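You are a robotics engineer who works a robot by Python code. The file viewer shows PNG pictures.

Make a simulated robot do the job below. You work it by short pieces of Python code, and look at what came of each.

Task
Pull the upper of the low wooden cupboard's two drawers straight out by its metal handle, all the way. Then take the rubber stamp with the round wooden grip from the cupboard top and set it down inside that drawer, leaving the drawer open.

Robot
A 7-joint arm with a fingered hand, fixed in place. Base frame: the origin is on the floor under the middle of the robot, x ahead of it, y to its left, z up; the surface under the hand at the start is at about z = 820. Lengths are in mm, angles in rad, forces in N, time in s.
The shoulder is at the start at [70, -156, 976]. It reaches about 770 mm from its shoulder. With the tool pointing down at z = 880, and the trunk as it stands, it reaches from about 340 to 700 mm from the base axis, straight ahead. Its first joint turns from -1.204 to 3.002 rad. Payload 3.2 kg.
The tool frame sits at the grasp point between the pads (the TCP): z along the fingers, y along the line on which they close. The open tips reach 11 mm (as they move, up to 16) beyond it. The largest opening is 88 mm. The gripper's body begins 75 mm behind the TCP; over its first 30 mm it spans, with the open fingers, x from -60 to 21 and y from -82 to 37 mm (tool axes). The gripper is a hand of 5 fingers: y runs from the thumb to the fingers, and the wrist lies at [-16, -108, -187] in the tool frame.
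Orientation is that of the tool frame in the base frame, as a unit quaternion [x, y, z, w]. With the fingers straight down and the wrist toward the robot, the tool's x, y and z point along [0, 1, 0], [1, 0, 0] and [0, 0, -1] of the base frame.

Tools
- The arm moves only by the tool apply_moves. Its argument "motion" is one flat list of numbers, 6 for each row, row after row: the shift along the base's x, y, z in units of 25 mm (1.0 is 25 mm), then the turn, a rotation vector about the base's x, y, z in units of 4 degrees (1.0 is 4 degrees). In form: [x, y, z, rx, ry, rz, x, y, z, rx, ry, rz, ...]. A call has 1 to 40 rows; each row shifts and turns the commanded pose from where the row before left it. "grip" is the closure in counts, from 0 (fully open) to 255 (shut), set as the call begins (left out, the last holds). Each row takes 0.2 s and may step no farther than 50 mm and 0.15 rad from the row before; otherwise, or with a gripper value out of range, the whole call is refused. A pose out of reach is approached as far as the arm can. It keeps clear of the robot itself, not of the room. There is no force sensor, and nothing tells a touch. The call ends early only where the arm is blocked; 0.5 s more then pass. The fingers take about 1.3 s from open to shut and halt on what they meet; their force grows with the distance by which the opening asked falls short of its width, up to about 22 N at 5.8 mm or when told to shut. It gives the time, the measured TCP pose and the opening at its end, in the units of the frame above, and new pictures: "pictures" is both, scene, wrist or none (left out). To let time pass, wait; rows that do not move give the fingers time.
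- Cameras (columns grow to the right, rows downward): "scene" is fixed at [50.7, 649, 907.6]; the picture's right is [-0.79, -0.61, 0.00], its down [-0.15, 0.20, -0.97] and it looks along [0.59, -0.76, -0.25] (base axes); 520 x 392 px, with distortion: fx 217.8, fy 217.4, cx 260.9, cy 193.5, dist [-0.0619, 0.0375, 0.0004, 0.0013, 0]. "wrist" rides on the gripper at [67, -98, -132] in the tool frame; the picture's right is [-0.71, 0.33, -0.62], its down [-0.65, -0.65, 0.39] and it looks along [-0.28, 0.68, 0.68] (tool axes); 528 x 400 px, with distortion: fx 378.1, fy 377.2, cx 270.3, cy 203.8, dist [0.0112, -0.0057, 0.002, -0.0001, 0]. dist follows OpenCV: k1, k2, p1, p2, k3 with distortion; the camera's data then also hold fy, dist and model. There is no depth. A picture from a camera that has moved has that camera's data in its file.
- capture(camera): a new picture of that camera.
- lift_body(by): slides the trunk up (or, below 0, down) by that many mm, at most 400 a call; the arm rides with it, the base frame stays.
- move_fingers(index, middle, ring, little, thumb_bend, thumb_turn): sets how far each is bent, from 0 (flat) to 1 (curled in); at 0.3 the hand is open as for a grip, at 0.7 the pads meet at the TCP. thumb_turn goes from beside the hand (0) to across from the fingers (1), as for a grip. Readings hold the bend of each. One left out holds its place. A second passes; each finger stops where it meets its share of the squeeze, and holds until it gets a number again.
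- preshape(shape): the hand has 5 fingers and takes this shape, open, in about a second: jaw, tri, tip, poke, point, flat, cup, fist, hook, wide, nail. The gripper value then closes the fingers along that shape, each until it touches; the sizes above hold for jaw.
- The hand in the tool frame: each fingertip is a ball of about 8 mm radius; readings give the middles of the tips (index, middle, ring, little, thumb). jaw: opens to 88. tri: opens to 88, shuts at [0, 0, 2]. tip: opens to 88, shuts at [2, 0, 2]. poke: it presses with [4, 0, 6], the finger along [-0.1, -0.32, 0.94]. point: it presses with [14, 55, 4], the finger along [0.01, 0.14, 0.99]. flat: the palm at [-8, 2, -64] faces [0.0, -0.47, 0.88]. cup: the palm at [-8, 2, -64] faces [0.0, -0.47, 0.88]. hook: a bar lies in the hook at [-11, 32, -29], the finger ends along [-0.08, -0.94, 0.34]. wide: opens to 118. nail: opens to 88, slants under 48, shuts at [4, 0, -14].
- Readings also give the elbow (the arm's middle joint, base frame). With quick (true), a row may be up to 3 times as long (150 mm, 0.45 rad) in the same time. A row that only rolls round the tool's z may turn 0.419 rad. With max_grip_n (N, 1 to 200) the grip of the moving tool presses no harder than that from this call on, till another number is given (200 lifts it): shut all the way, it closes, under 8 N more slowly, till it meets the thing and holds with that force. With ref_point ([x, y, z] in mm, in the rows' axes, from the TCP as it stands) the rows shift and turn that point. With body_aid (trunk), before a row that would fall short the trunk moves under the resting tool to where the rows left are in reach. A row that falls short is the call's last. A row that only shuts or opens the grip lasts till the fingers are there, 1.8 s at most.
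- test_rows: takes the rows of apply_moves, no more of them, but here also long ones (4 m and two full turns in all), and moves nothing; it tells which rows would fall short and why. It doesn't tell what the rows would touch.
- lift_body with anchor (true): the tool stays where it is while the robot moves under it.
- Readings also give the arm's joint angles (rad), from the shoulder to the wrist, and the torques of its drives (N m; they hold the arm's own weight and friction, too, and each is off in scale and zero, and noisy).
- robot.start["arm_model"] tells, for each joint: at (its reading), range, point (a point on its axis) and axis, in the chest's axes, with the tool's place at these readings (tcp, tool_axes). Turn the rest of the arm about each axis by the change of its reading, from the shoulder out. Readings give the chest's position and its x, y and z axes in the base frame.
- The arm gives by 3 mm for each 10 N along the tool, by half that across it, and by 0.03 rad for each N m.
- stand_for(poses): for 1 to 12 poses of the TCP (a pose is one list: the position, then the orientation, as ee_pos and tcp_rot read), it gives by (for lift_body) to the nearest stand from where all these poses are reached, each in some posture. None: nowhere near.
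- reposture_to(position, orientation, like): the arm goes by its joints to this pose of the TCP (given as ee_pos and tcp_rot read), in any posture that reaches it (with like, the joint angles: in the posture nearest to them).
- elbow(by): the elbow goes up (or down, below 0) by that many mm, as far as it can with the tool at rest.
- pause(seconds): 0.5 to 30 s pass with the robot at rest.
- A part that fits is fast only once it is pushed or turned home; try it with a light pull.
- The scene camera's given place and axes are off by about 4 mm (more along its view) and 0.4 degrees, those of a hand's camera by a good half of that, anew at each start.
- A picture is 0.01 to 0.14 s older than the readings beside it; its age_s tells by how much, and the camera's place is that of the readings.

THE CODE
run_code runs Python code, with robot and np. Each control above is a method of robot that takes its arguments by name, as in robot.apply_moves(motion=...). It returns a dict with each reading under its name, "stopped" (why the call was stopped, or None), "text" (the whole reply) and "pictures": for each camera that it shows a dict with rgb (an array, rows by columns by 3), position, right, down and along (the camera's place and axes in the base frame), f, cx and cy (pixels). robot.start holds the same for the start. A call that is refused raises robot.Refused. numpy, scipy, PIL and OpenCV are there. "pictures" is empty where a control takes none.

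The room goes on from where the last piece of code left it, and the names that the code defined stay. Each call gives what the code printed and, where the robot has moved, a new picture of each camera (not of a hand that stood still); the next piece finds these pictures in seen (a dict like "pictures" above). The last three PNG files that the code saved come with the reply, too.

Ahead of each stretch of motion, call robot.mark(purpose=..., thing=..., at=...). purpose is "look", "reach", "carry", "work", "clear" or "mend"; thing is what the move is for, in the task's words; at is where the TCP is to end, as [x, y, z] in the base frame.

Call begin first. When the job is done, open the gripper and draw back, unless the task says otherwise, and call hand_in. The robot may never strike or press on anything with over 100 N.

Request:
begin()

```text
The code runs in /workdir/runs/start0.
time: 0.0
ee_pos: [278.7, -350.8, 1078.4]
tcp_rot: [0.707, 0.707, 0.001, 0.0]
gripper_width: 88.0
shape: jaw
bend: [0.3, 0.3, 0.3, 0.3, 0.3, 0.98]
fingertips: [[9.0, 50.3, -1.4], [-10.5, 51.5, 2.9], [-27.5, 51.5, -0.7], [-46.6, 46.9, -19.5], [0.5, -51.9, 1.8]]
joint angles: [1.719, 1.749, 2.562, 1.89, -1.314, -2.012, 0.241]
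joint torques: [2.34, -1.18, 3.33, -1.11, -0.15, 0.85, 0.02]
elbow: [38.9, -404.4, 996.4]
trunk travel left (down, up): [-601.0, 239.0]
chest position: [0.1, -1.3, 974.6]
chest axes: [[1.0, 0.0, 0.0003], [0.0, 1.0, 0.0019], [-0.0003, -0.0019, 1.0]]
at 0 s; pictures: scene, wrist
```

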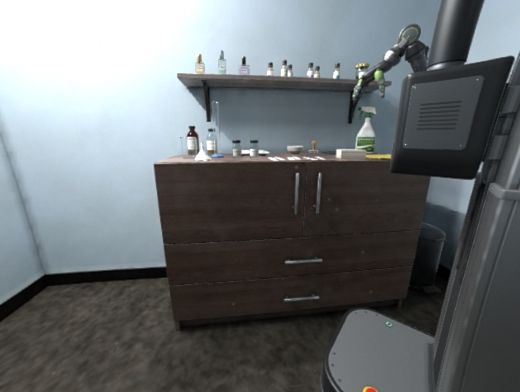

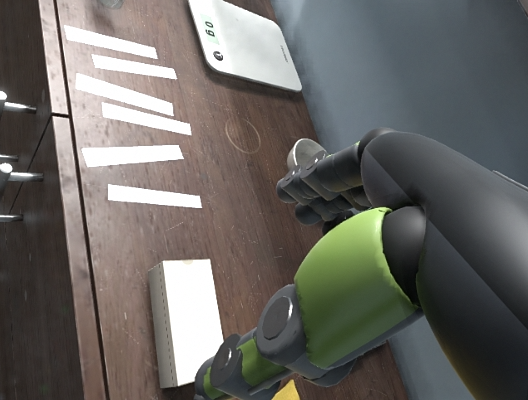

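```python
import cv2, json
from PIL import Image
s=robot.start
for k,v in s.items():
    if k not in('pictures','text'): print(k, v)
for c,p in s['pictures'].items():
    print(c,{k:v for k,v in p.items() if k!='rgb'})
def up(img,name,box=None,k=3):
    im=Image.fromarray(img)
    if box: im=im.crop(box)
    im=im.resize((im.width*k,im.height*k),Image.BICUBIC); im.save(name)
sc=s['pictures']['scene']; wr=s['pictures']['wrist']
up(sc['rgb'],'a.png',k=3)
up(sc['rgb'],'b.png',(250,90,410,180),8)
up(wr['rgb'],'c.png',k=3)
```

```text
stopped None
time 0.0
ee_pos [278.7, -350.8, 1078.4]
tcp_rot [0.707, 0.707, 0.001, 0.0]
gripper_width 88.0
shape jaw
bend [0.3, 0.3, 0.3, 0.3, 0.3, 0.98]
fingertips [[9.0, 50.3, -1.4], [-10.5, 51.5, 2.9], [-27.5, 51.5, -0.7], [-46.6, 46.9, -19.5], [0.5, -51.9, 1.8]]
joint angles [1.719, 1.749, 2.562, 1.89, -1.314, -2.012, 0.241]
joint torques [2.34, -1.18, 3.33, -1.11, -0.15, 0.85, 0.02]
elbow [38.9, -404.4, 996.4]
trunk travel left (down, up) [-601.0, 239.0]
chest position [0.1, -1.3, 974.6]
chest axes [[1.0, 0.0, 0.0003], [0.0, 1.0, 0.0019], [-0.0003, -0.0019, 1.0]]
arm_model {'at': [1.7195, 1.74917, 2.56214, 1.89037, -1.31406, -2.01202, 0.24155], 'range': [[-1.15192, 2.96706], [-0.40143, 2.56563], [-2.56563, 2.56563], [0.03491, 2.51327], [-2.86234, 2.86234], [-2.00713, 2.00713], [-3.00197, 3.00197]], 'point': [[70.3, -88.2, 0.4], [70.3, -153.8, 0.5], [57.2, -227.2, -1.3], [38.2, -401.1, 20.0], [80.1, -407.0, 111.5], [171.4, -362.1, 290.3], [204.5, -362.2, 246.4]], 'axis': [[0.0, -1.0, 0.0019], [0.1478, -0.0019, -0.989], [-0.1755, -0.9842, -0.0243], [-0.8954, 0.1493, 0.4196], [0.4437, 0.2187, 0.8691], [0.1907, -0.9706, 0.1469], [0.6023, -0.0025, -0.7982]], 'slides': [False, False, False, False, False, False, False], 'tcp': [279.2, -346.4, 103.5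], 'tool_axes': [[0.0002, 1.0, -0.0029], [1.0, -0.0002, 0.0006], [0.0006, -0.0029, -1.0]]}
scene {'position': array([ 50.7, 649. , 907.6]), 'right': array([-0.7891, -0.6143,  0.    ]), 'down': array([-0.1527,  0.1962, -0.9686]), 'along': array([ 0.595 , -0.7643, -0.2487]), 'f': 217.8, 'cx': 260.9, 'cy': 193.5, 'fy': 217.4, 'dist': array([-0.0619,  0.0375,  0.0004,  0.0013,  0.    ]), 'model': 'radial', 'age_s': 0.07}
wrist {'position': array([ 182.6, -283. , 1208.9]), 'right': array([ 0.3299, -0.7088,  0.6235]), 'down': array([-0.6548, -0.6475, -0.3897]), 'along': array([ 0.68  , -0.2797, -0.6778]), 'f': 378.1, 'cx': 270.3, 'cy': 203.8, 'fy': 377.2, 'dist': array([ 0.0112, -0.0057,  0.002 , -0.0001,  0.    ]), 'model': 'radial', 'age_s': 0.044}
at 0 s; pictures: a.png, b.png, c.png
```

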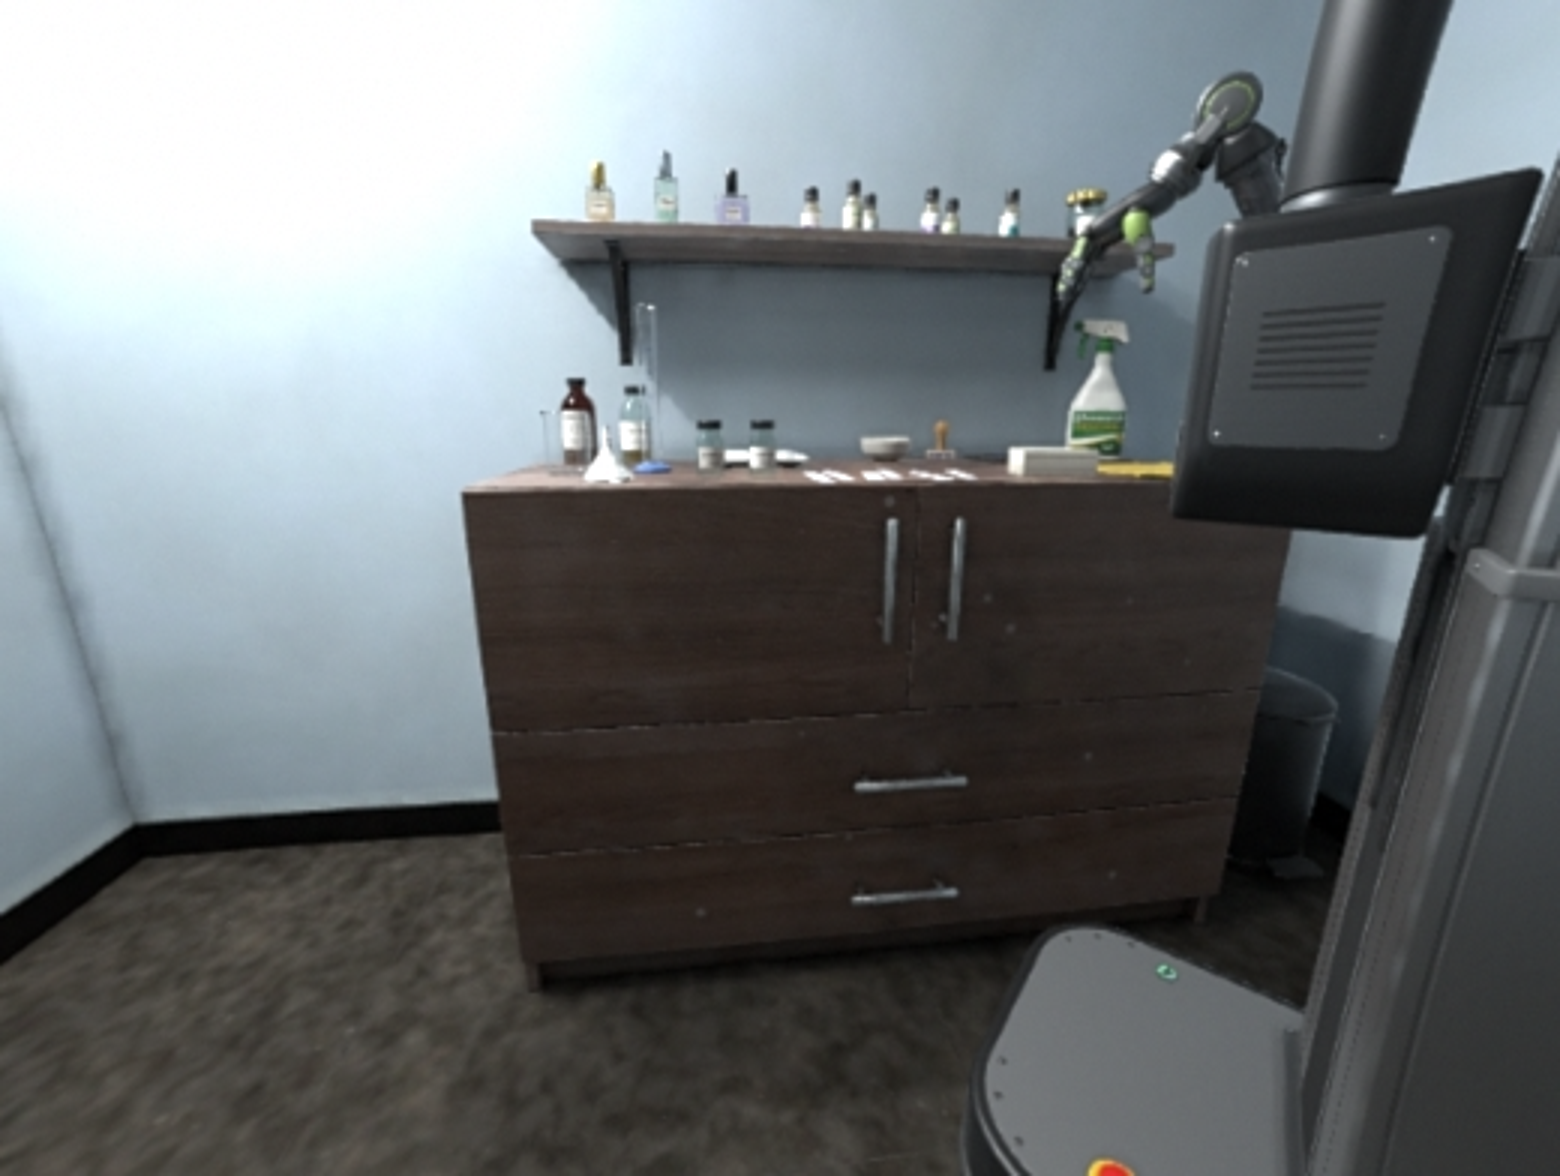

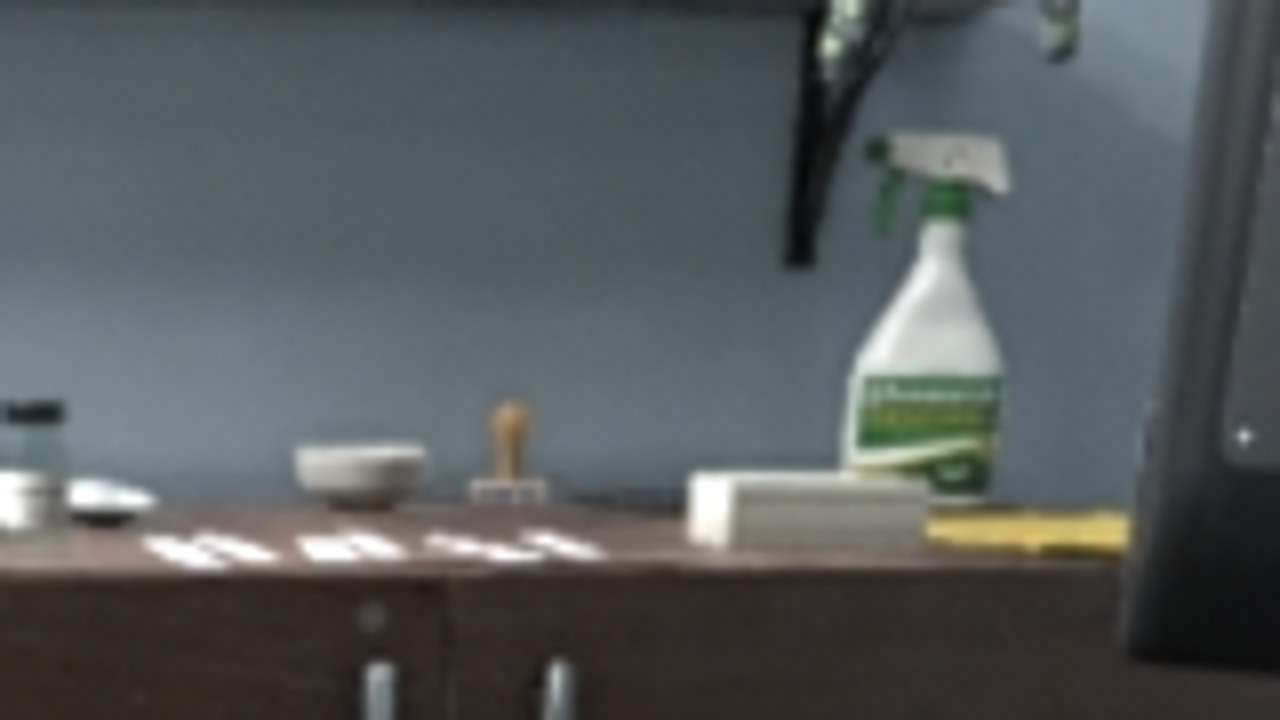

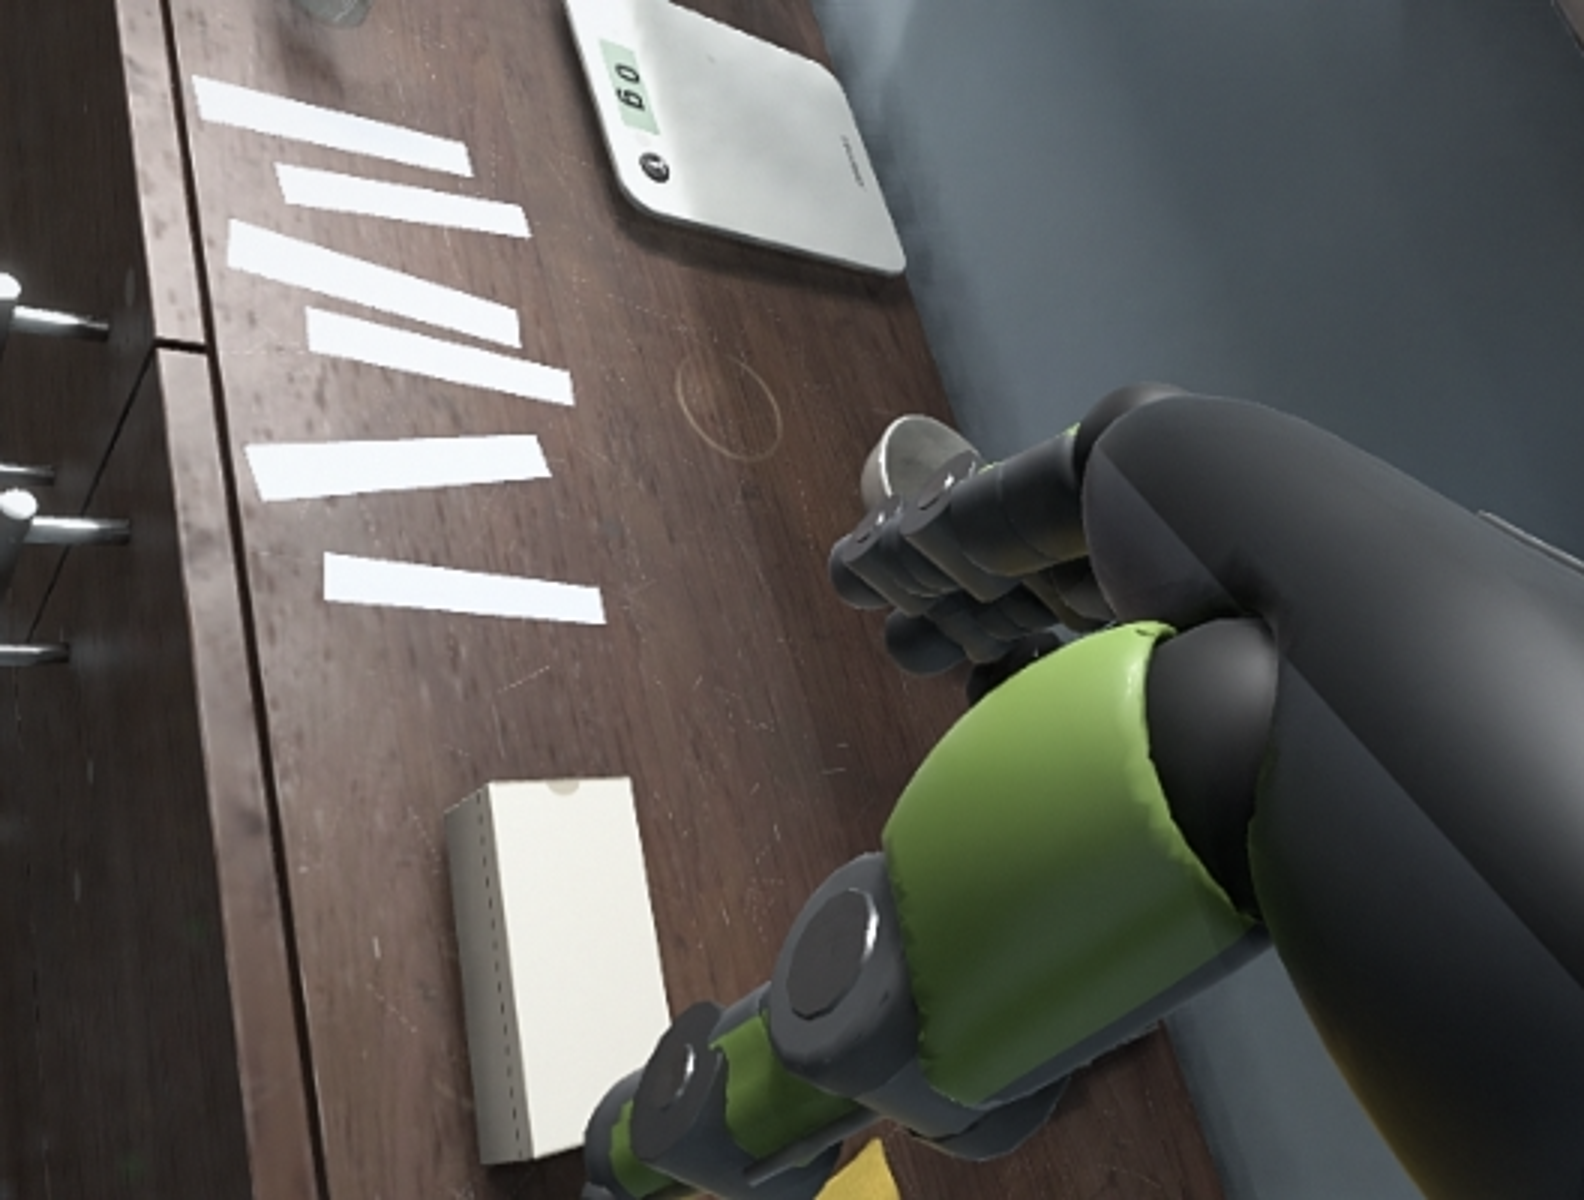

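```python
from scipy.spatial.transform import Rotation as Rot
def ray(cam,u,v):
    K=np.array([[cam['f'],0,cam['cx']],[0,cam['fy'],cam['cy']],[0,0,1.]])
    p=cv2.undistortPointsIter(np.array([[[u,v]]],float),K,np.array(cam['dist'],float),None,None,(cv2.TERM_CRITERIA_COUNT|cv2.TERM_CRITERIA_EPS,100,1e-9))[0,0]
    d=p[0]*cam['right']+p[1]*cam['down']+cam['along']
    return np.array(cam['position'],float), d/np.linalg.norm(d)
def proj(cam,P):
    P=np.atleast_2d(np.array(P,float))-cam['position']
    X=np.stack([P@cam['right'],P@cam['down'],P@cam['along']],1)
    K=np.array([[cam['f'],0,cam['cx']],[0,cam['fy'],cam['cy']],[0,0,1.]])
    return cv2.projectPoints(X,np.zeros(3),np.zeros(3),K,np.array(cam['dist'],float))[0][:,0]
def onz(cam,u,v,z):
    o,d=ray(cam,u,v); return o+d*(z-o[2])/d[2]
def onpl(cam,u,v,p,n):
    o,d=ray(cam,u,v); return o+d*((np.array(p)-o)@n)/(d@n)
def tri(*obs):
    A=np.zeros((3,3));b=np.zeros(3);rs=[]
    for cam,u,v in obs:
        o,d=ray(cam,u,v);M=np.eye(3)-np.outer(d,d);A+=M;b+=M@o;rs.append((o,M))
    P=np.linalg.solve(A,b)
    return P,[round(float(np.linalg.norm(M@(P-o))),1) for o,M in rs]
np.set_printoptions(precision=1,suppress=True)
f=lambda x,y,k=3,x0=0,y0=0:(x0+(x+.5)/k-.5,y0+(y+.5)/k-.5)
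print('door gap top',tri((sc,*f(917,488)),(wr,*f(156,345))))
print('handleL top',tri((sc,*f(892,521)),(wr,*f(3,288))))
print('handleR top',tri((sc,*f(960,520)),(wr,*f(15,504))))
print('box corner', tri((sc,*f(733,477,8,250,90)),(wr,*f(490,783))))
for p in [(156,345),(120,0),(250,1199),(815,0),(950,420),(1225,1199)]:
    print(p,onz(wr,*f(*p),820))
for p in [(463,492),(917,488),(1170,485)]:
    print(p,onz(sc,*f(*p),820))
for p in [(530,993),(1205,922)]:
    print(p,onz(sc,*f(*p),0))
up(sc['rgb'],'a.png',(260,230,350,320),12)
up(sc['rgb'],'b.png',(140,140,440,345),5)
```

```text
door gap top (array([ 454.1, -164.2,  810.8]), [0.0, 0.0])
handleL top (array([ 457.8, -105.2,  771.9]), [0.7, 0.7])
handleR top (array([ 391.3, -169.6,  772. ]), [0.7, 0.7])
box corner (array([ 371.3, -350.2,  859.2]), [1.6, 1.6])
(156, 345) [ 447.8 -166.9  820. ]
(120, 0) [565.7 -52.5 820. ]
(250, 1199) [ 242.  -369.5  820. ]
(815, 0) [1048.4 -225.4  820. ]
(950, 420) [ 786.5 -468.8  820. ]
(1225, 1199) [ 458.2 -801.3  820. ]
(463, 492) [829.4 274.8 820. ]
(917, 488) [415.6 -86.5 820. ]
(1170, 485) [ 173.3 -342.1  820. ]
(530, 993) [892.2 241.4   0. ]
(1205, 922) [  42.9 -612.1   -0. ]
at 0 s; pictures: a.png, b.png
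```

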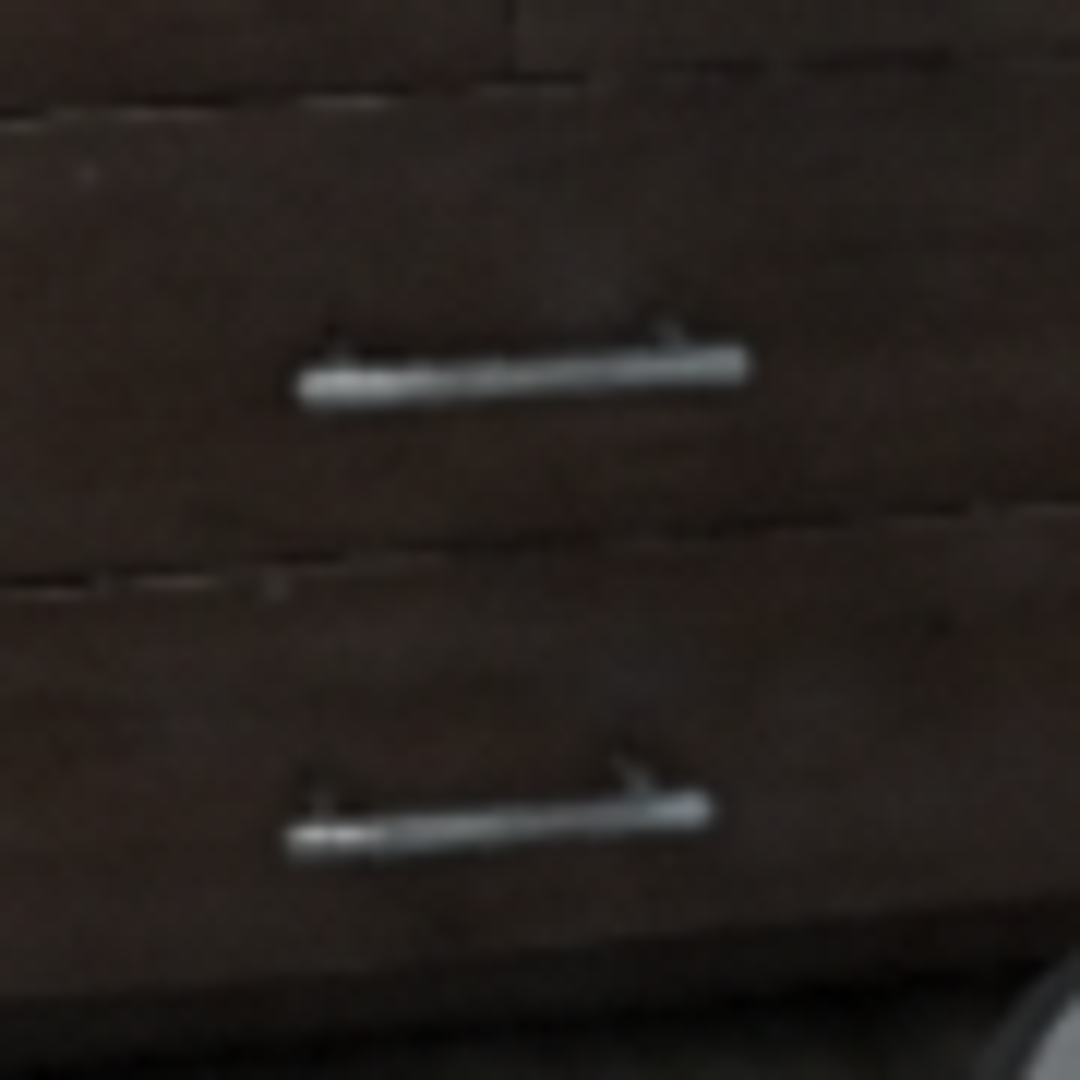

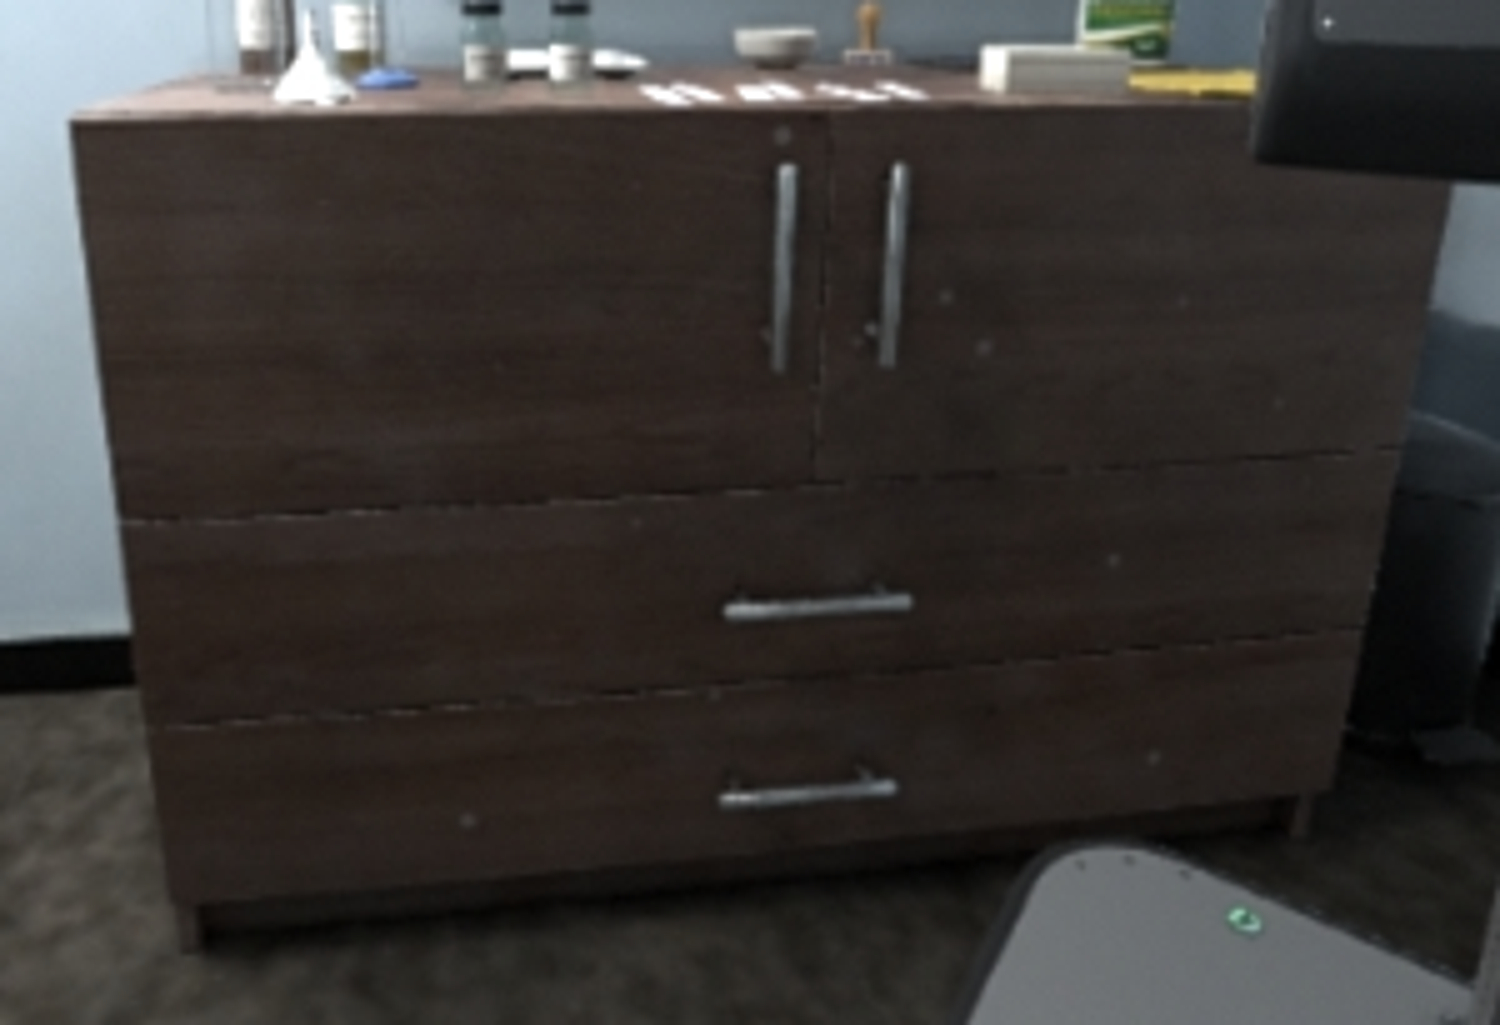

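```python
# strips' corners for top height
g=lambda x,y:f(x,y,8,250,90)
print('strip6 near',tri((sc,*g(598,557)),(wr,*f(324,577))))
print('strip1 near',tri((sc,*g(185,567)),(wr,*f(197,98))))
for z in (811,815,820):
    A=onz(wr,*f(120,0),z);B=onz(wr,*f(250,1199),z);print(z,A,B,np.degrees(np.arctan2(*(A-B)[[1,0]])), onz(wr,*f(156,345),z))
    A=onz(wr,*f(815,0),z);B=onz(wr,*f(1225,1199),z);print(z,A,B,np.degrees(np.arctan2(*(A-B)[[1,0]])))
th=np.radians(44.4); a=np.array([np.cos(th),np.sin(th),0]); n=np.array([-np.sin(th),np.cos(th),0]); ez=np.array([0,0,1.])
O=np.array([453,-164.5,0])
def C(P): P=np.array(P,float)-O; return np.array([P@a,P@n,P[2]])
def W(u,v,z): return O+u*a+v*n+z*ez
h=lambda x,y:f(x,y,5,140,140)
for nm,p in dict(tl=(71,121),tm=(828,113),g1l=(120,521),g1m=(815,484),g1r=(1398,449),g2l=(150,728),g2r=(1362,626),bl=(176,905),br=(1335,789)).items():
    print(nm,C(onpl(sc,*h(*p),O,n)))
k=lambda x,y:f(x,y,12,260,230)
print('door handles',C([457.8,-105.2,771.9]),C([391.3,-169.6,772]))
for d in (30,35,40):
    print(d,[C(onpl(sc,*k(*p),O+d*n,n)) for p in [(297,388),(750,364),(287,840),(712,807)]])
print('posts',[C(onpl(sc,*k(*p),O,n)) for p in [(340,335),(660,318),(320,780),(622,760)]])
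print('origin',C([0,0,0]),'shoulder',C([70,-156,976]),'tcp',C(s['ee_pos']))
print('back',C(onz(wr,*f(815,0),813)),C(onz(wr,*f(1225,1199),813)))
print('bowl',[C(x) if i==0 else x for i,x in enumerate(tri((sc,*g(296,448)),(wr,*f(915,416))))])
for v in (-300,-330,-360,-400):
    print(v,C(onpl(sc,*g(510,503),O+v*n,n)),C(onpl(sc,*g(510,400),O+v*n,n)),C(onpl(sc,*g(471,490),O+v*n,n)),C(onpl(sc,*g(548,490),O+v*n,n)))
```

```text
strip6 near (array([ 415.2, -264.4,  819.1]), [0.9, 0.9])
strip1 near (array([563.8, -93.1, 814.3]), [3.7, 3.7])
811 [574.6 -47.1 811. ] [ 243.4 -371.5  811. ] 44.40844520037041 [ 453.9 -164.2  811. ]
811 [1068.5 -224.   811. ] [ 464.6 -813.3  811. ] 44.299930918156605
815 [570.6 -49.5 815. ] [ 242.8 -370.7  815. ] 44.40844520037041 [ 451.2 -165.4  815. ]
815 [1059.6 -224.6  815. ] [ 461.7 -808.   815. ] 44.29993091815661
820 [565.7 -52.5 820. ] [ 242.  -369.5  820. ] 44.408445200370416 [ 447.8 -166.9  820. ]
820 [1048.4 -225.4  820. ] [ 458.2 -801.3  820. ] 44.299930918156605
tl [595.5  -0.  814.1]
tm [  1.8  -0.  811.4]
g1l [595.6  -0.  477.9]
g1m [ -3.6   0.  481.4]
g1r [-586.3   -0.   483. ]
g2l [593.8  -0.  273.6]
g2r [-585.9    0.   289. ]
bl [592.3  -0.   77.6]
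br [-593.3    0.    92.4]
door handles [ 44.9  39.  771.9] [-47.7  39.5 772. ]
30 [array([ 83.2,  30. , 377.5]), array([-90.7,  30. , 374.5]), array([ 81.1,  30. , 176.8]), array([-91.1,  30. , 174.6])]
35 [array([ 84.4,  35. , 380.7]), array([-88.5,  35. , 377.7]), array([ 82.3,  35. , 181.2]), array([-88.9,  35. , 179. ])]
40 [array([ 85.6,  40. , 383.9]), array([-86.2,  40. , 380.9]), array([ 83.5,  40. , 185.6]), array([-86.7,  40. , 183.4])]
posts [array([ 60.1,  -0. , 380.1]), array([-66. ,  -0. , 378.3]), array([ 61.2,   0. , 178.3]), array([-64.3,   0. , 175.4])]
origin [-208.6  434.5    0. ] shoulder [-267.7  274.   976. ] tcp [-254.9  -11.2 1078.4]
back [ 394.7 -470.3  813. ] [-444.8 -468.8  813. ]
bowl [array([  -5.5, -363. ,  863.1]), [3.4, 3.4]]
-300 [-138.8 -300.   830.9] [-135.  -300.   899.7] [-110.8 -300.   839.7] [-165.4 -300.   839.6]
-330 [-149.7 -330.   828.9] [-145.7 -330.   899.5] [-120.9 -330.   838. ] [-176.9 -330.   837.9]
-360 [-160.5 -360.   826.9] [-156.5 -360.   899.3] [-131.  -360.   836.2] [-188.4 -360.   836.1]
-400 [-175.  -400.   824.3] [-170.8 -400.   899. ] [-144.5 -400.   833.9] [-203.8 -400.   833.8]
at 0 s; pictures: none, as the robot has not moved
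```

```python
def ori(pitch,kind='over',yaw=0,roll=0):
    p=np.radians(pitch)   # pitch: below horizontal
    z=-n*np.cos(p)-ez*np.sin(p)
    y=-n*np.sin(p)+ez*np.cos(p)
    if kind=='under': y=-y
    R=np.stack([np.cross(y,z),y,z],1)
    return Rot.from_rotvec(ez*np.radians(yaw)).as_matrix()@R@Rot.from_rotvec([0,np.radians(roll),0]).as_matrix()
def pose(p,R): return [float(x) for x in p]+[float(x) for x in Rot.from_matrix(R).as_quat()]
import time
for kind in('over','under'):
    for pitch in (0,20,35,50,65):
        R=ori(pitch,kind); out=[]
        for T in (200,280,350):
            ps=[pose(W(0,39+t,381)-R@np.array([-11,32,-29]),R) for t in (0,T/2,T)]
            try:
                r=robot.stand_for(poses=ps); out.append(r.get('by'))
            except Exception as e: out.append(str(e))
        print(kind,pitch,out)
print(r)
```

```text
over 0 [None, None, None]
over 20 [-400.0, None, None]
over 35 [-300.0, None, None]
over 50 [-300.0, None, None]
over 65 [-200.0, -600.0, None]
under 0 [-200.0, -600.0, None]
under 20 [-100.0, -100.0, -200.0]
under 35 [-100.0, -100.0, -100.0]
under 50 [-200.0, -200.0, -200.0]
under 65 [-200.0, -200.0, -200.0]
{'stopped': None, 'text': 'by: -200.0', 'by': -200.0, 'pictures': {}}
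at 0 s; pictures: scene, wrist
```

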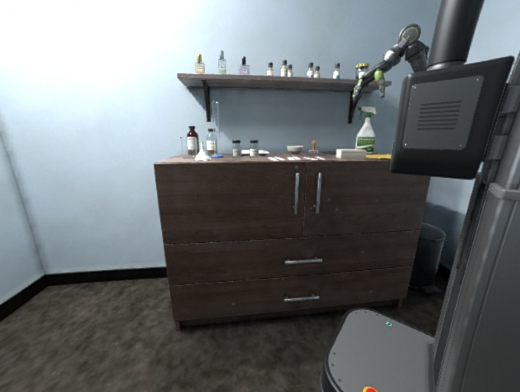

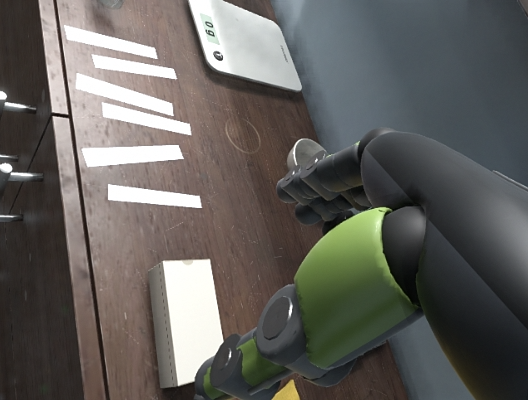

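```python
from scipy.optimize import least_squares
am=s['arm_model']; q0=np.array(am['at']); lim=np.array(am['range']); PT=np.array(am['point']); AX=np.array(am['axis']); AX/=np.linalg.norm(AX,axis=1)[:,None]
T0=np.array(am['tcp']); R0=np.array(am['tool_axes']).T
def rod(k,t):
    K=np.array([[0,-k[2],k[1]],[k[2],0,-k[0]],[-k[1],k[0],0]]); return np.eye(3)+np.sin(t)*K+(1-np.cos(t))*K@K
def fk(q,zc):
    R=np.eye(3);t=np.array([0,-3.,zc]);pts=[]
    for i in range(7):
        pts.append(R@PT[i]+t)
        Ri=rod(AX[i],q[i]-q0[i]); t=t+R@(PT[i]-Ri@PT[i]); R=R@Ri
    return R@T0+t,R@R0,np.array(pts)
def ik(p,R,zc,qi,w=0.0,qref=None):
    qi=np.clip(qi,lim[:,0]+1e-3,lim[:,1]-1e-3); qr=qi if qref is None else qref
    def res(q):
        P,Q,_=fk(q,zc); return np.r_[(P-p),200*Rot.from_matrix(Q@R.T).as_rotvec(),(0.3+w)*(q-qr)]
    r=least_squares(res,qi,bounds=(lim[:,0],lim[:,1]),max_nfev=60)
    return r.x,np.linalg.norm(r.fun[:6])
print(fk(q0,974.6)[0]); 
print([np.round(Rot.from_quat(s['tcp_rot']).as_matrix().T@(x-fk(q0,974.6)[0]),0) for x in fk(q0,974.6)[2][4:]], np.round(R0.T@AX[6],3).tolist())
rng=np.random.default_rng(0)
def sols(p,R,zc,N=25):
    out=[]
    for i in range(N):
        q,e=ik(p,R,zc,rng.uniform(lim[:,0],lim[:,1]))
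        if e<1: out.append(q)
    return out
def show(q,zc):
    P,Q,pts=fk(q,zc); return f"q={[round(float(x),2) for x in q]} elbowC={C(pts[3]).round()} elbowB={pts[3].round()} wristC={C(pts[5]).round()}"
for pitch in (10,30):
  R=ori(pitch,'under')
  for t in (0,300):
    print('pitch',pitch,'t',t)
    S=sols(W(0,39+t,381),R,775)
    for q in sorted(S,key=lambda q:q[2]): print('  ',show(q,775))
```

```text
[ 279.2 -349.4 1078.1]
[array([ -61., -199.,   -8.]), array([ -15., -108., -187.]), array([ -16.,  -74., -143.])] [-0.0, 0.602, 0.799]
pitch 10 t 0
   q=[1.86, -0.32, 0.27, 1.8, 1.27, 0.9, 3.0] elbowC=[-42. 173. 816.] elbowB=[302. -71. 816.] wristC=[ 16. 204. 520.]
   q=[1.86, -0.32, 0.27, 1.8, 1.27, 0.9, 3.0] elbowC=[-42. 173. 816.] elbowB=[302. -71. 816.] wristC=[ 16. 204. 520.]
   q=[1.77, -0.08, 0.42, 1.8, 1.11, 1.09, 2.91] elbowC=[-69. 123. 800.] elbowB=[ 317. -125.  800.] wristC=[ 16. 204. 520.]
   q=[1.73, 0.0, 0.48, 1.8, -2.09, -1.17, -0.28] elbowC=[-81. 107. 790.] elbowB=[ 320. -145.  790.] wristC=[ 16. 204. 520.]
   q=[1.68, 0.09, 0.54, 1.8, -2.16, -1.24, -0.32] elbowC=[-96.  92. 779.] elbowB=[ 320. -166.  779.] wristC=[ 16. 204. 520.]
   q=[1.33, 0.46, 0.97, 1.8, -2.53, -1.54, -0.62] elbowC=[-172.   54.  704.] elbowB=[ 292. -247.  704.] wristC=[ 16. 204. 520.]
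   q=[1.1, 0.56, 1.22, 1.8, 0.43, 1.63, 2.36] elbowC=[-206.   57.  666.] elbowB=[ 266. -268.  666.] wristC=[ 16. 204. 519.]
   q=[1.07, 0.57, 1.25, 1.8, -2.74, -1.64, -0.81] elbowC=[-210.   59.  660.] elbowB=[ 261. -270.  660.] wristC=[ 16. 204. 520.]
   q=[0.94, 0.6, 1.39, 1.8, 0.3, 1.68, 2.25] elbowC=[-226.   66.  641.] elbowB=[ 245. -275.  641.] wristC=[ 16. 204. 519.]
   q=[0.62, 0.6, 1.75, 1.8, 0.05, 1.71, 2.03] elbowC=[-257.   97.  599.] elbowB=[ 202. -275.  599.] wristC=[ 16. 204. 519.]
   q=[0.54, 0.59, 1.83, 1.8, -0.01, 1.72, 1.97] elbowC=[-263.  106.  590.] elbowB=[ 191. -272.  590.] wristC=[ 16. 204. 519.]
   q=[0.4, 0.55, 1.98, 1.8, -0.13, 1.71, 1.87] elbowC=[-273.  127.  572.] elbowB=[ 169. -264.  572.] wristC=[ 16. 204. 519.]
   q=[0.24, 0.47, 2.16, 1.8, 2.86, -1.68, -1.41] elbowC=[-282.  158.  554.] elbowB=[ 141. -249.  554.] wristC=[ 16. 204. 520.]
   q=[0.24, 0.47, 2.16, 1.8, 2.86, -1.68, -1.41] elbowC=[-282.  158.  554.] elbowB=[ 141. -249.  554.] wristC=[ 16. 204. 520.]
pitch 10 t 300
   q=[0.98, -0.4, 0.95, 1.48, -2.26, -1.95, -0.2] elbowC=[-62. 236. 639.] elbowB=[244. -39. 639.] wristC=[ 16. 504. 520.]
   q=[0.98, -0.4, 0.95, 1.48, -2.26, -1.95, -0.2] elbowC=[-62. 236. 639.] elbowB=[244. -39. 639.] wristC=[ 16. 504. 520.]
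   q=[0.98, -0.4, 0.95, 1.48, -2.26, -1.95, -0.2] elbowC=[-62. 236. 639.] elbowB=[244. -39. 639.] wristC=[ 16. 504. 520.]
   q=[0.98, -0.4, 0.95, 1.48, -2.26, -1.95, -0.2] elbowC=[-62. 236. 639.] elbowB=[244. -39. 639.] wristC=[ 16. 504. 520.]
   q=[0.98, -0.4, 0.95, 1.48, -2.26, -1.95, -0.2] elbowC=[-62. 236. 639.] elbowB=[244. -39. 639.] wristC=[ 16. 504. 520.]
   q=[0.98, -0.4, 0.95, 1.48, 0.89, 1.95, 2.94] elbowC=[-61. 236. 639.] elbowB=[244. -39. 639.] wristC=[ 16. 504. 520.]
   q=[0.98, -0.4, 0.95, 1.48, 0.89, 1.95, 2.94] elbowC=[-61. 236. 639.] elbowB=[244. -39. 639.] wristC=[ 16. 504. 520.]
   q=[0.98, -0.4, 0.95, 1.48, 0.89, 1.95, 2.94] elbowC=[-61. 236. 639.] elbowB=[244. -39. 639.] wristC=[ 16. 504. 520.]
   q=[0.9, -0.35, 1.01, 1.48, -2.38, -2.01, -0.26] elbowC=[-74. 233. 623.] elbowB=[237. -50. 623.] wristC=[ 16. 504. 520.]
   q=[0.9, -0.35, 1.01, 1.48, 0.76, 2.01, 2.89] elbowC=[-74. 233. 623.] elbowB=[237. -50. 623.] wristC=[ 16. 504. 520.]
   q=[-0.07, -0.15, 1.75, 1.48, 2.38, -2.01, -1.13] elbowC=[-231.  328.  534.] elbowB=[ 59. -92. 534.] wristC=[ 16. 504. 520.]
   q=[-0.08, -0.16, 1.76, 1.48, 2.37, -2.0, -1.13] elbowC=[-232.  330.  535.] elbowB=[ 56. -91. 535.] wristC=[ 16. 504. 520.]
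   q=[-0.29, -0.21, 1.92, 1.48, 2.1, -1.86, -1.25] elbowC=[-255.  369.  545.] elbowB=[ 12. -79. 545.] wristC=[ 16. 504. 520.]
   q=[-0.32, -0.23, 1.95, 1.48, -1.09, 1.83, 1.88] elbowC=[-258.  377.  548.] elbowB=[  5. -76. 548.] wristC=[ 16. 504. 519.]
   q=[-0.64, -0.39, 2.18, 1.48, -1.48, 1.56, 1.8] elbowC=[-272.  439.  588.] elbowB=[-49. -41. 588.] wristC=[ 16. 504. 519.]
pitch 30 t 0
   q=[2.08, -0.4, 0.12, 1.87, 1.62, 0.29, 2.72] elbowC=[-46. 196. 861.] elbowB=[283. -56. 861.] wristC=[ 16. 147. 568.]
   q=[2.08, -0.4, 0.12, 1.87, -1.53, -0.29, -0.42] elbowC=[-46. 196. 861.] elbowB=[283. -56. 861.] wristC=[ 16. 147. 568.]
   q=[2.06, -0.31, 0.17, 1.87, 1.54, 0.37, 2.72] elbowC=[-54. 177. 862.] elbowB=[291. -76. 862.] wristC=[ 16. 147. 568.]
   q=[2.06, -0.28, 0.19, 1.87, -1.63, -0.4, -0.43] elbowC=[-58. 169. 862.] elbowB=[294. -84. 862.] wristC=[ 16. 147. 568.]
   q=[2.02, -0.11, 0.28, 1.87, -1.73, -0.54, -0.46] elbowC=[-76. 135. 857.] elbowB=[ 304. -122.  857.] wristC=[ 16. 147. 568.]
   q=[1.84, 0.29, 0.55, 1.87, -1.96, -0.9, -0.61] elbowC=[-137.   64.  817.] elbowB=[ 310. -214.  817.] wristC=[ 16. 147. 568.]
   q=[1.76, 0.4, 0.65, 1.87, 1.11, 1.0, 2.47] elbowC=[-157.   50.  797.] elbowB=[ 306. -239.  797.] wristC=[ 16. 147. 568.]
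   q=[1.6, 0.56, 0.85, 1.87, 0.99, 1.16, 2.37] elbowC=[-189.   36.  763.] elbowB=[ 293. -271.  763.] wristC=[ 16. 147. 568.]
   q=[1.52, 0.61, 0.94, 1.87, 0.94, 1.21, 2.33] elbowC=[-201.   34.  748.] elbowB=[ 286. -281.  748.] wristC=[ 16. 147. 568.]
   q=[1.38, 0.68, 1.09, 1.87, 0.86, 1.3, 2.26] elbowC=[-218.   34.  724.] elbowB=[ 273. -293.  724.] wristC=[ 16. 147. 568.]
   q=[1.3, 0.71, 1.18, 1.87, 0.82, 1.34, 2.22] elbowC=[-227.   35.  711.] elbowB=[ 266. -298.  711.] wristC=[ 16. 147. 568.]
   q=[0.98, 0.76, 1.54, 1.87, 0.65, 1.48, 2.06] elbowC=[-255.   50.  664.] elbowB=[ 236. -307.  664.] wristC=[ 16. 147. 568.]
   q=[0.88, 0.76, 1.64, 1.87, -2.54, -1.51, -1.12] elbowC=[-262.   57.  651.] elbowB=[ 226. -307.  651.] wristC=[ 16. 147. 568.]
   q=[0.85, 0.75, 1.68, 1.87, 0.58, 1.52, 2.0] elbowC=[-264.   59.  646.] elbowB=[ 223. -307.  646.] wristC=[ 16. 147. 568.]
   q=[0.82, 0.75, 1.71, 1.87, 0.57, 1.53, 1.99] elbowC=[-266.   62.  642.] elbowB=[ 220. -306.  642.] wristC=[ 16. 147. 568.]
pitch 30 t 300
   q=[1.51, -0.4, 0.91, 1.78, -1.82, -1.37, -0.06] elbowC=[-30. 204. 745.] elbowB=[289. -39. 745.] wristC=[ 16. 447. 568.]
   q=[1.51, -0.4, 0.91, 1.78, -1.82, -1.37, -0.06] elbowC=[-30. 204. 745.] elbowB=[289. -39. 745.] wristC=[ 16. 447. 568.]
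   q=[1.29, -0.25, 1.01, 1.78, 1.11, 1.57, 3.0] elbowC=[-51. 179. 695.] elbowB=[291. -72. 695.] wristC=[ 16. 447. 568.]
   q=[1.26, -0.24, 1.02, 1.78, -2.06, -1.59, -0.15] elbowC=[-54. 178. 690.] elbowB=[291. -75. 690.] wristC=[ 16. 447. 568.]
   q=[1.1, -0.15, 1.11, 1.78, 0.92, 1.72, 2.91] elbowC=[-75. 170. 654.] elbowB=[280. -96. 654.] wristC=[ 16. 447. 568.]
   q=[-0.14, -0.06, 1.91, 1.78, 2.6, -1.93, -1.26] elbowC=[-257.  320.  530.] elbowB=[  45. -116.  530.] wristC=[ 16. 447. 568.]
   q=[-0.26, -0.11, 1.98, 1.78, -0.68, 1.87, 1.79] elbowC=[-269.  346.  536.] elbowB=[  19. -105.  536.] wristC=[ 16. 447. 568.]
   q=[-0.28, -0.12, 1.99, 1.78, 2.44, -1.86, -1.37] elbowC=[-270.  351.  538.] elbowB=[  14. -103.  538.] wristC=[ 16. 447. 568.]
   q=[-0.52, -0.24, 2.12, 1.78, 2.18, -1.69, -1.52] elbowC=[-285.  404.  563.] elbowB=[-33. -75. 563.] wristC=[ 16. 447. 568.]
at 0 s; pictures: none, as the robot has not moved
```

```python
BAR=np.array([-11,32,-31.])
def best(p,R,zc,qi):
    # posture with largest margin from limits, elbow clear of the cupboard
    def res(q):
        P,Q,pts=fk(q,zc)
        m=np.minimum(q-lim[:,0],lim[:,1]-q)
        return np.r_[(P-p),200*Rot.from_matrix(Q@R.T).as_rotvec(),3*np.maximum(0,0.5-m)**2*4,0.03*max(0,110-C(pts[3])[1])]
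    r=least_squares(res,np.clip(qi,lim[:,0]+.01,lim[:,1]-.01),bounds=(lim[:,0],lim[:,1]),max_nfev=200)
    q=r.x; return q,np.linalg.norm(r.fun[:6]),np.minimum(q-lim[:,0],lim[:,1]-q).min()
for zc in (720,775,825,875):
  for pitch in (-10,0,10,20):
    R=ori(pitch,'under'); out=[]; q=np.array([1.7,0,0.5,1.8,-2.0,-1.2,-0.3])
    for t in (0,150,250,300,350):
        q,e,m=best(W(-8,39+t,381)-R@BAR,R,zc,q); out.append(f"{e:4.1f}/{m:.2f}")
    print(zc,pitch,out,show(q,zc))
for z in (200,250,300):
    print(z,[onz(sc,*f(*p),z).round() for p in [(1080,928),(1035,945),(985,1075),(1300,1012)]])
for y in (60,100):
    print(y,[onpl(sc,*f(*p),[0,y,0],np.array([0,1,0])).round() for p in [(1172,512),(1215,228),(1425,535),(1540,170),(1300,1012),(1428,560)]])
```

```text
720 -10 [' 0.0/0.41', ' 0.1/0.14', '17.2/0.00', '46.2/0.00', '75.5/0.00'] q=[1.35, -0.4, 1.05, 1.83, -1.9, -2.01, 0.0] elbowC=[-34. 211. 659.] elbowB=[281. -37. 659.] wristC=[ -6. 491. 544.]
720 0 [' 0.0/0.43', ' 0.0/0.28', ' 0.2/0.04', '14.2/0.00', '43.6/0.00'] q=[1.31, -0.4, 1.07, 1.81, -1.93, -2.01, -0.01] elbowC=[-36. 213. 651.] elbowB=[279. -37. 651.] wristC=[ -5. 498. 548.]
720 10 [' 0.0/0.45', ' 0.0/0.39', ' 0.1/0.18', ' 0.2/0.05', '12.1/0.00'] q=[1.26, -0.4, 1.09, 1.8, -1.96, -2.01, -0.03] elbowC=[-38. 216. 641.] elbowB=[275. -37. 641.] wristC=[ -4. 504. 552.]
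720 20 [' 0.0/0.46', ' 0.0/0.33', ' 0.0/0.33', ' 0.1/0.19', ' 0.2/0.05'] q=[1.34, -0.35, 1.12, 1.87, -1.92, -1.87, -0.03] elbowC=[-38. 200. 656.] elbowB=[286. -48. 656.] wristC=[ -3. 487. 566.]
775 -10 [' 0.0/0.40', ' 0.1/0.14', '13.8/0.00', '41.6/0.00', '69.2/0.00'] q=[1.09, -0.4, 0.92, 1.63, -2.15, -2.01, -0.08] elbowC=[-52. 227. 657.] elbowB=[257. -39. 657.] wristC=[ -8. 500. 533.]
775 0 [' 0.0/0.40', ' 0.0/0.28', ' 0.2/0.06', ' 9.0/0.00', '36.6/0.00'] q=[1.06, -0.4, 0.95, 1.62, -2.17, -2.01, -0.09] elbowC=[-54. 229. 654.] elbowB=[254. -39. 654.] wristC=[ -6. 507. 541.]
775 10 [' 0.0/0.41', ' 0.0/0.42', ' 0.1/0.19', ' 0.2/0.08', ' 4.3/0.00'] q=[1.03, -0.4, 0.98, 1.61, -2.18, -2.01, -0.11] elbowC=[-56. 232. 649.] elbowB=[250. -38. 649.] wristC=[ -3. 513. 548.]
775 20 [' 0.0/0.42', ' 0.0/0.42', ' 0.0/0.34', ' 0.1/0.22', ' 0.1/0.09'] q=[1.11, -0.31, 1.03, 1.74, -2.15, -1.87, -0.11] elbowC=[-57. 204. 660.] elbowB=[269. -59. 660.] wristC=[ -3. 487. 566.]
825 -10 [' 0.0/0.42', ' 0.1/0.15', ' 5.1/0.00', '31.5/0.00', '56.4/0.00'] q=[0.75, -0.4, 0.86, 1.3, -2.5, -2.01, -0.24] elbowC=[-89. 261. 651.] elbowB=[207. -40. 651.] wristC=[-11. 520. 512.]
825 0 [' 0.0/0.40', ' 0.0/0.28', ' 0.1/0.09', ' 0.2/0.00', '24.3/0.00'] q=[0.78, -0.4, 0.89, 1.35, -2.44, -2.01, -0.22] elbowC=[-84. 257. 657.] elbowB=[213. -40. 657.] wristC=[ -7. 522. 530.]
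825 10 [' 0.0/0.39', ' 0.0/0.42', ' 0.1/0.22', ' 0.1/0.12', ' 0.2/0.02'] q=[0.8, -0.37, 0.95, 1.42, -2.42, -1.98, -0.22] elbowC=[-84. 248. 658.] elbowB=[220. -46. 658.] wristC=[ -3. 518. 546.]
825 20 [' 0.0/0.39', ' 0.0/0.42', ' 0.0/0.36', ' 0.0/0.25', ' 0.1/0.15'] q=[0.9, -0.26, 1.0, 1.58, -2.38, -1.85, -0.21] elbowC=[-84. 213. 667.] elbowB=[244. -71. 667.] wristC=[ -3. 488. 566.]
875 -10 [' 0.0/0.42', ' 0.1/0.18', ' 0.2/0.03', ' 5.7/0.00', '32.7/0.00'] q=[0.44, -0.4, 0.92, 0.98, -2.86, -2.01, -0.4] elbowC=[-130.  303.  669.] elbowB=[148. -40. 669.] wristC=[-19. 538. 513.]
875 0 [' 0.0/0.44', ' 0.0/0.30', ' 0.1/0.13', ' 0.2/0.05', ' 5.1/0.00'] q=[0.43, -0.4, 0.98, 0.99, -2.86, -1.99, -0.42] elbowC=[-129.  303.  670.] elbowB=[149. -39. 670.] wristC=[ -6. 540. 525.]
875 10 [' 0.0/0.40', ' 0.0/0.44', ' 0.0/0.25', ' 0.1/0.16', ' 0.2/0.05'] q=[0.61, -0.35, 0.95, 1.19, -2.63, -1.89, -0.33] elbowC=[-110.  268.  681.] elbowB=[186. -50. 681.] wristC=[ -3. 518. 546.]
875 20 [' 0.0/0.38', ' 0.0/0.46', ' 0.0/0.38', ' 0.0/0.28', ' 0.1/0.17'] q=[0.71, -0.23, 1.0, 1.39, -2.56, -1.78, -0.31] elbowC=[-110.  230.  687.] elbowB=[214. -77. 687.] wristC=[ -3. 488. 566.]
200 [array([ 186., -212.,  200.]), array([ 227., -142.,  200.]), array([213.,  78., 200.]), array([ -62., -236.,  200.])]
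250 [array([ 176., -152.,  250.]), array([215., -86., 250.]), array([201., 119., 250.]), array([ -54., -174.,  250.])]
300 [array([167., -91., 300.]), array([202., -30., 300.]), array([190., 159., 300.]), array([ -46., -111.,  300.])]
60 [array([120.,  60., 834.]), array([ 118.,   60., 1040.]), array([-27.,  60., 833.]), array([ -29.,   60., 1040.]), array([-24.,  60., 437.]), array([-32.,  60., 816.])]
100 [array([115., 100., 839.]), array([ 113.,  100., 1031.]), array([-22., 100., 838.]), array([ -23.,  100., 1031.]), array([-19., 100., 469.]), array([-26., 100., 822.])]
at 0 s; pictures: none, as the robot has not moved
```

```python
from scipy.spatial.transform import Slerp
from scipy.interpolate import CubicSpline, PchipInterpolator
cur=dict(p=np.array(s['ee_pos']),R=Rot.from_quat(s['tcp_rot']).as_matrix(),q=np.array(s['joint angles']),zc=974.6)
def rows_from(path,p=None,R=None):
    p=cur['p'] if p is None else p; R=cur['R'] if R is None else R; m=[]
    for P,Q in path:
        m+=list((P-p)/25)+list(np.degrees(Rot.from_matrix(Q@R.T).as_rotvec())/4); p,R=P,Q
    return [float(x) for x in m]
def spline(wps,step=40,rstep=0.125,ease=True,N=None):
    # wps: list of (p,R), first = present pose; smooth path, resampled by the tighter of shift and turn
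    from scipy.spatial.transform import RotationSpline
    P=np.array([w[0] for w in wps]); Rs=Rot.from_matrix([w[1] for w in wps])
    d=[max(np.linalg.norm(P[i+1]-P[i])/step,(Rs[i+1]*Rs[i].inv()).magnitude()/rstep,1e-3) for i in range(len(P)-1)]
    t=np.r_[0,np.cumsum(d)]
    cp=PchipInterpolator(t,(P-O)@np.stack([a,n,ez],1)); cr=Slerp(t,Rs) if len(P)==2 else RotationSpline(t,Rs)
    tt=np.linspace(0,t[-1],600); PP=O+cp(tt)@np.stack([a,n,ez]); RR=cr(tt)
    ds=np.maximum(np.linalg.norm(np.diff(PP,axis=0),axis=1)/step,(RR[1:]*RR[:-1].inv()).magnitude()/rstep)
    S=np.r_[0,np.cumsum(ds)]
    if N is None: N=int(np.ceil(S[-1]+(2 if ease else 0)))
    wgt=np.ones(N)
    if ease and N>=5: wgt[0]=.45;wgt[1]=.8;wgt[-1]=.3;wgt[-2]=.65
    ts=np.interp(np.cumsum(wgt)/wgt.sum()*S[-1],S,tt); ts[-1]=t[-1]
    return [(O+cp(x)@np.stack([a,n,ez]),cr(x).as_matrix()) for x in ts]
HB=np.array([[x,y,z] for x in(-63,54) for y,z in((66,-4),(-55,5),(-82,-105),(37,-105),(66,-50))]+[[90,-115,-150],[80,-80,-110]])
def sim(path,zc,q=None,every=2):
    q=cur['q'] if q is None else q
    for i,(P,Q) in enumerate(path):
        q,e=ik(P,Q,zc,q)
        if i%every==0 or i==len(path)-1:
            H=np.array([C(P+Q@h) for h in HB])
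            print(i,f'e={e:.1f}','tcpC',C(P).round(),'hand vmin/zmin',H[:,1].min().round(),H[:,2].min().round(),show(q,zc))
    return q
Rg=ori(10,'under'); DZ=130
ppre=W(-8,39+100,381-35+DZ)-Rg@BAR
qpre,e,m=best(ppre,Rg,974.6,np.array([1.3,0,0.7,1.5,-2.2,-1.3,-.3])); print(e,m,show(qpre,974.6))
for x in np.linspace(0,1,7):
    q=q0+(qpre-q0)*x; P,Q,_=fk(q,974.6); print(C(P).round(),np.round(np.stack([a,n,ez])@Q[:,2],2).tolist(),np.round(np.stack([a,n,ez])@Q[:,1],2).tolist(),show(q,974.6))
```

```text
8.542454475265409e-06 0.47954419712329455 q=[1.27, 0.08, 0.66, 1.59, -2.38, -1.42, -0.28] elbowC=[-105.  110.  879.] elbowB=[ 301. -159.  879.] wristC=[ -3. 268. 641.]
[-254.  -11. 1078.] [-0.0, -0.0, -1.0] [0.71, -0.7, 0.0] q=[1.72, 1.75, 2.56, 1.89, -1.31, -2.01, 0.24] elbowC=[-464.  119.  995.] elbowB=[  38. -404.  995.] wristC=[-342.   54. 1265.]
[-152.  -57.  991.] [-0.25, 0.07, -0.97] [0.81, -0.53, -0.25] q=[1.64, 1.47, 2.25, 1.84, -1.49, -1.91, 0.15] elbowC=[-407.   66.  997.] elbowB=[ 116. -402.  997.] wristC=[-201.  -27. 1199.]
[-70. -57. 875.] [-0.52, 0.01, -0.85] [0.81, -0.32, -0.5] q=[1.57, 1.19, 1.93, 1.79, -1.67, -1.81, 0.07] elbowC=[-340.   34.  985.] elbowB=[ 187. -378.  985.] wristC=[ -64.  -39. 1090.]
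[-24. -23. 752.] [-0.71, -0.21, -0.67] [0.7, -0.11, -0.7] q=[1.49, 0.91, 1.61, 1.74, -1.85, -1.71, -0.02] elbowC=[-270.   23.  963.] elbowB=[ 244. -336.  963.] wristC=[ 34.  11. 958.]
[-13.  23. 645.] [-0.71, -0.53, -0.47] [0.51, 0.08, -0.86] q=[1.42, 0.64, 1.3, 1.69, -2.02, -1.61, -0.11] elbowC=[-204.   35.  935.] elbowB=[ 283. -283.  935.] wristC=[ 72. 101. 828.]
[-18.  66. 561.] [-0.46, -0.84, -0.29] [0.26, 0.18, -0.95] q=[1.34, 0.36, 0.98, 1.64, -2.2, -1.52, -0.2] elbowC=[-148.   65.  905.] elbowB=[ 301. -222.  905.] wristC=[ 53. 195. 719.]
[-19. 103. 502.] [-0.0, -0.98, -0.17] [0.0, 0.17, -0.98] q=[1.27, 0.08, 0.66, 1.59, -2.38, -1.42, -0.28] elbowC=[-105.  110.  879.] elbowB=[ 301. -159.  879.] wristC=[ -3. 268. 641.]
at 0 s; pictures: none, as the robot has not moved
```

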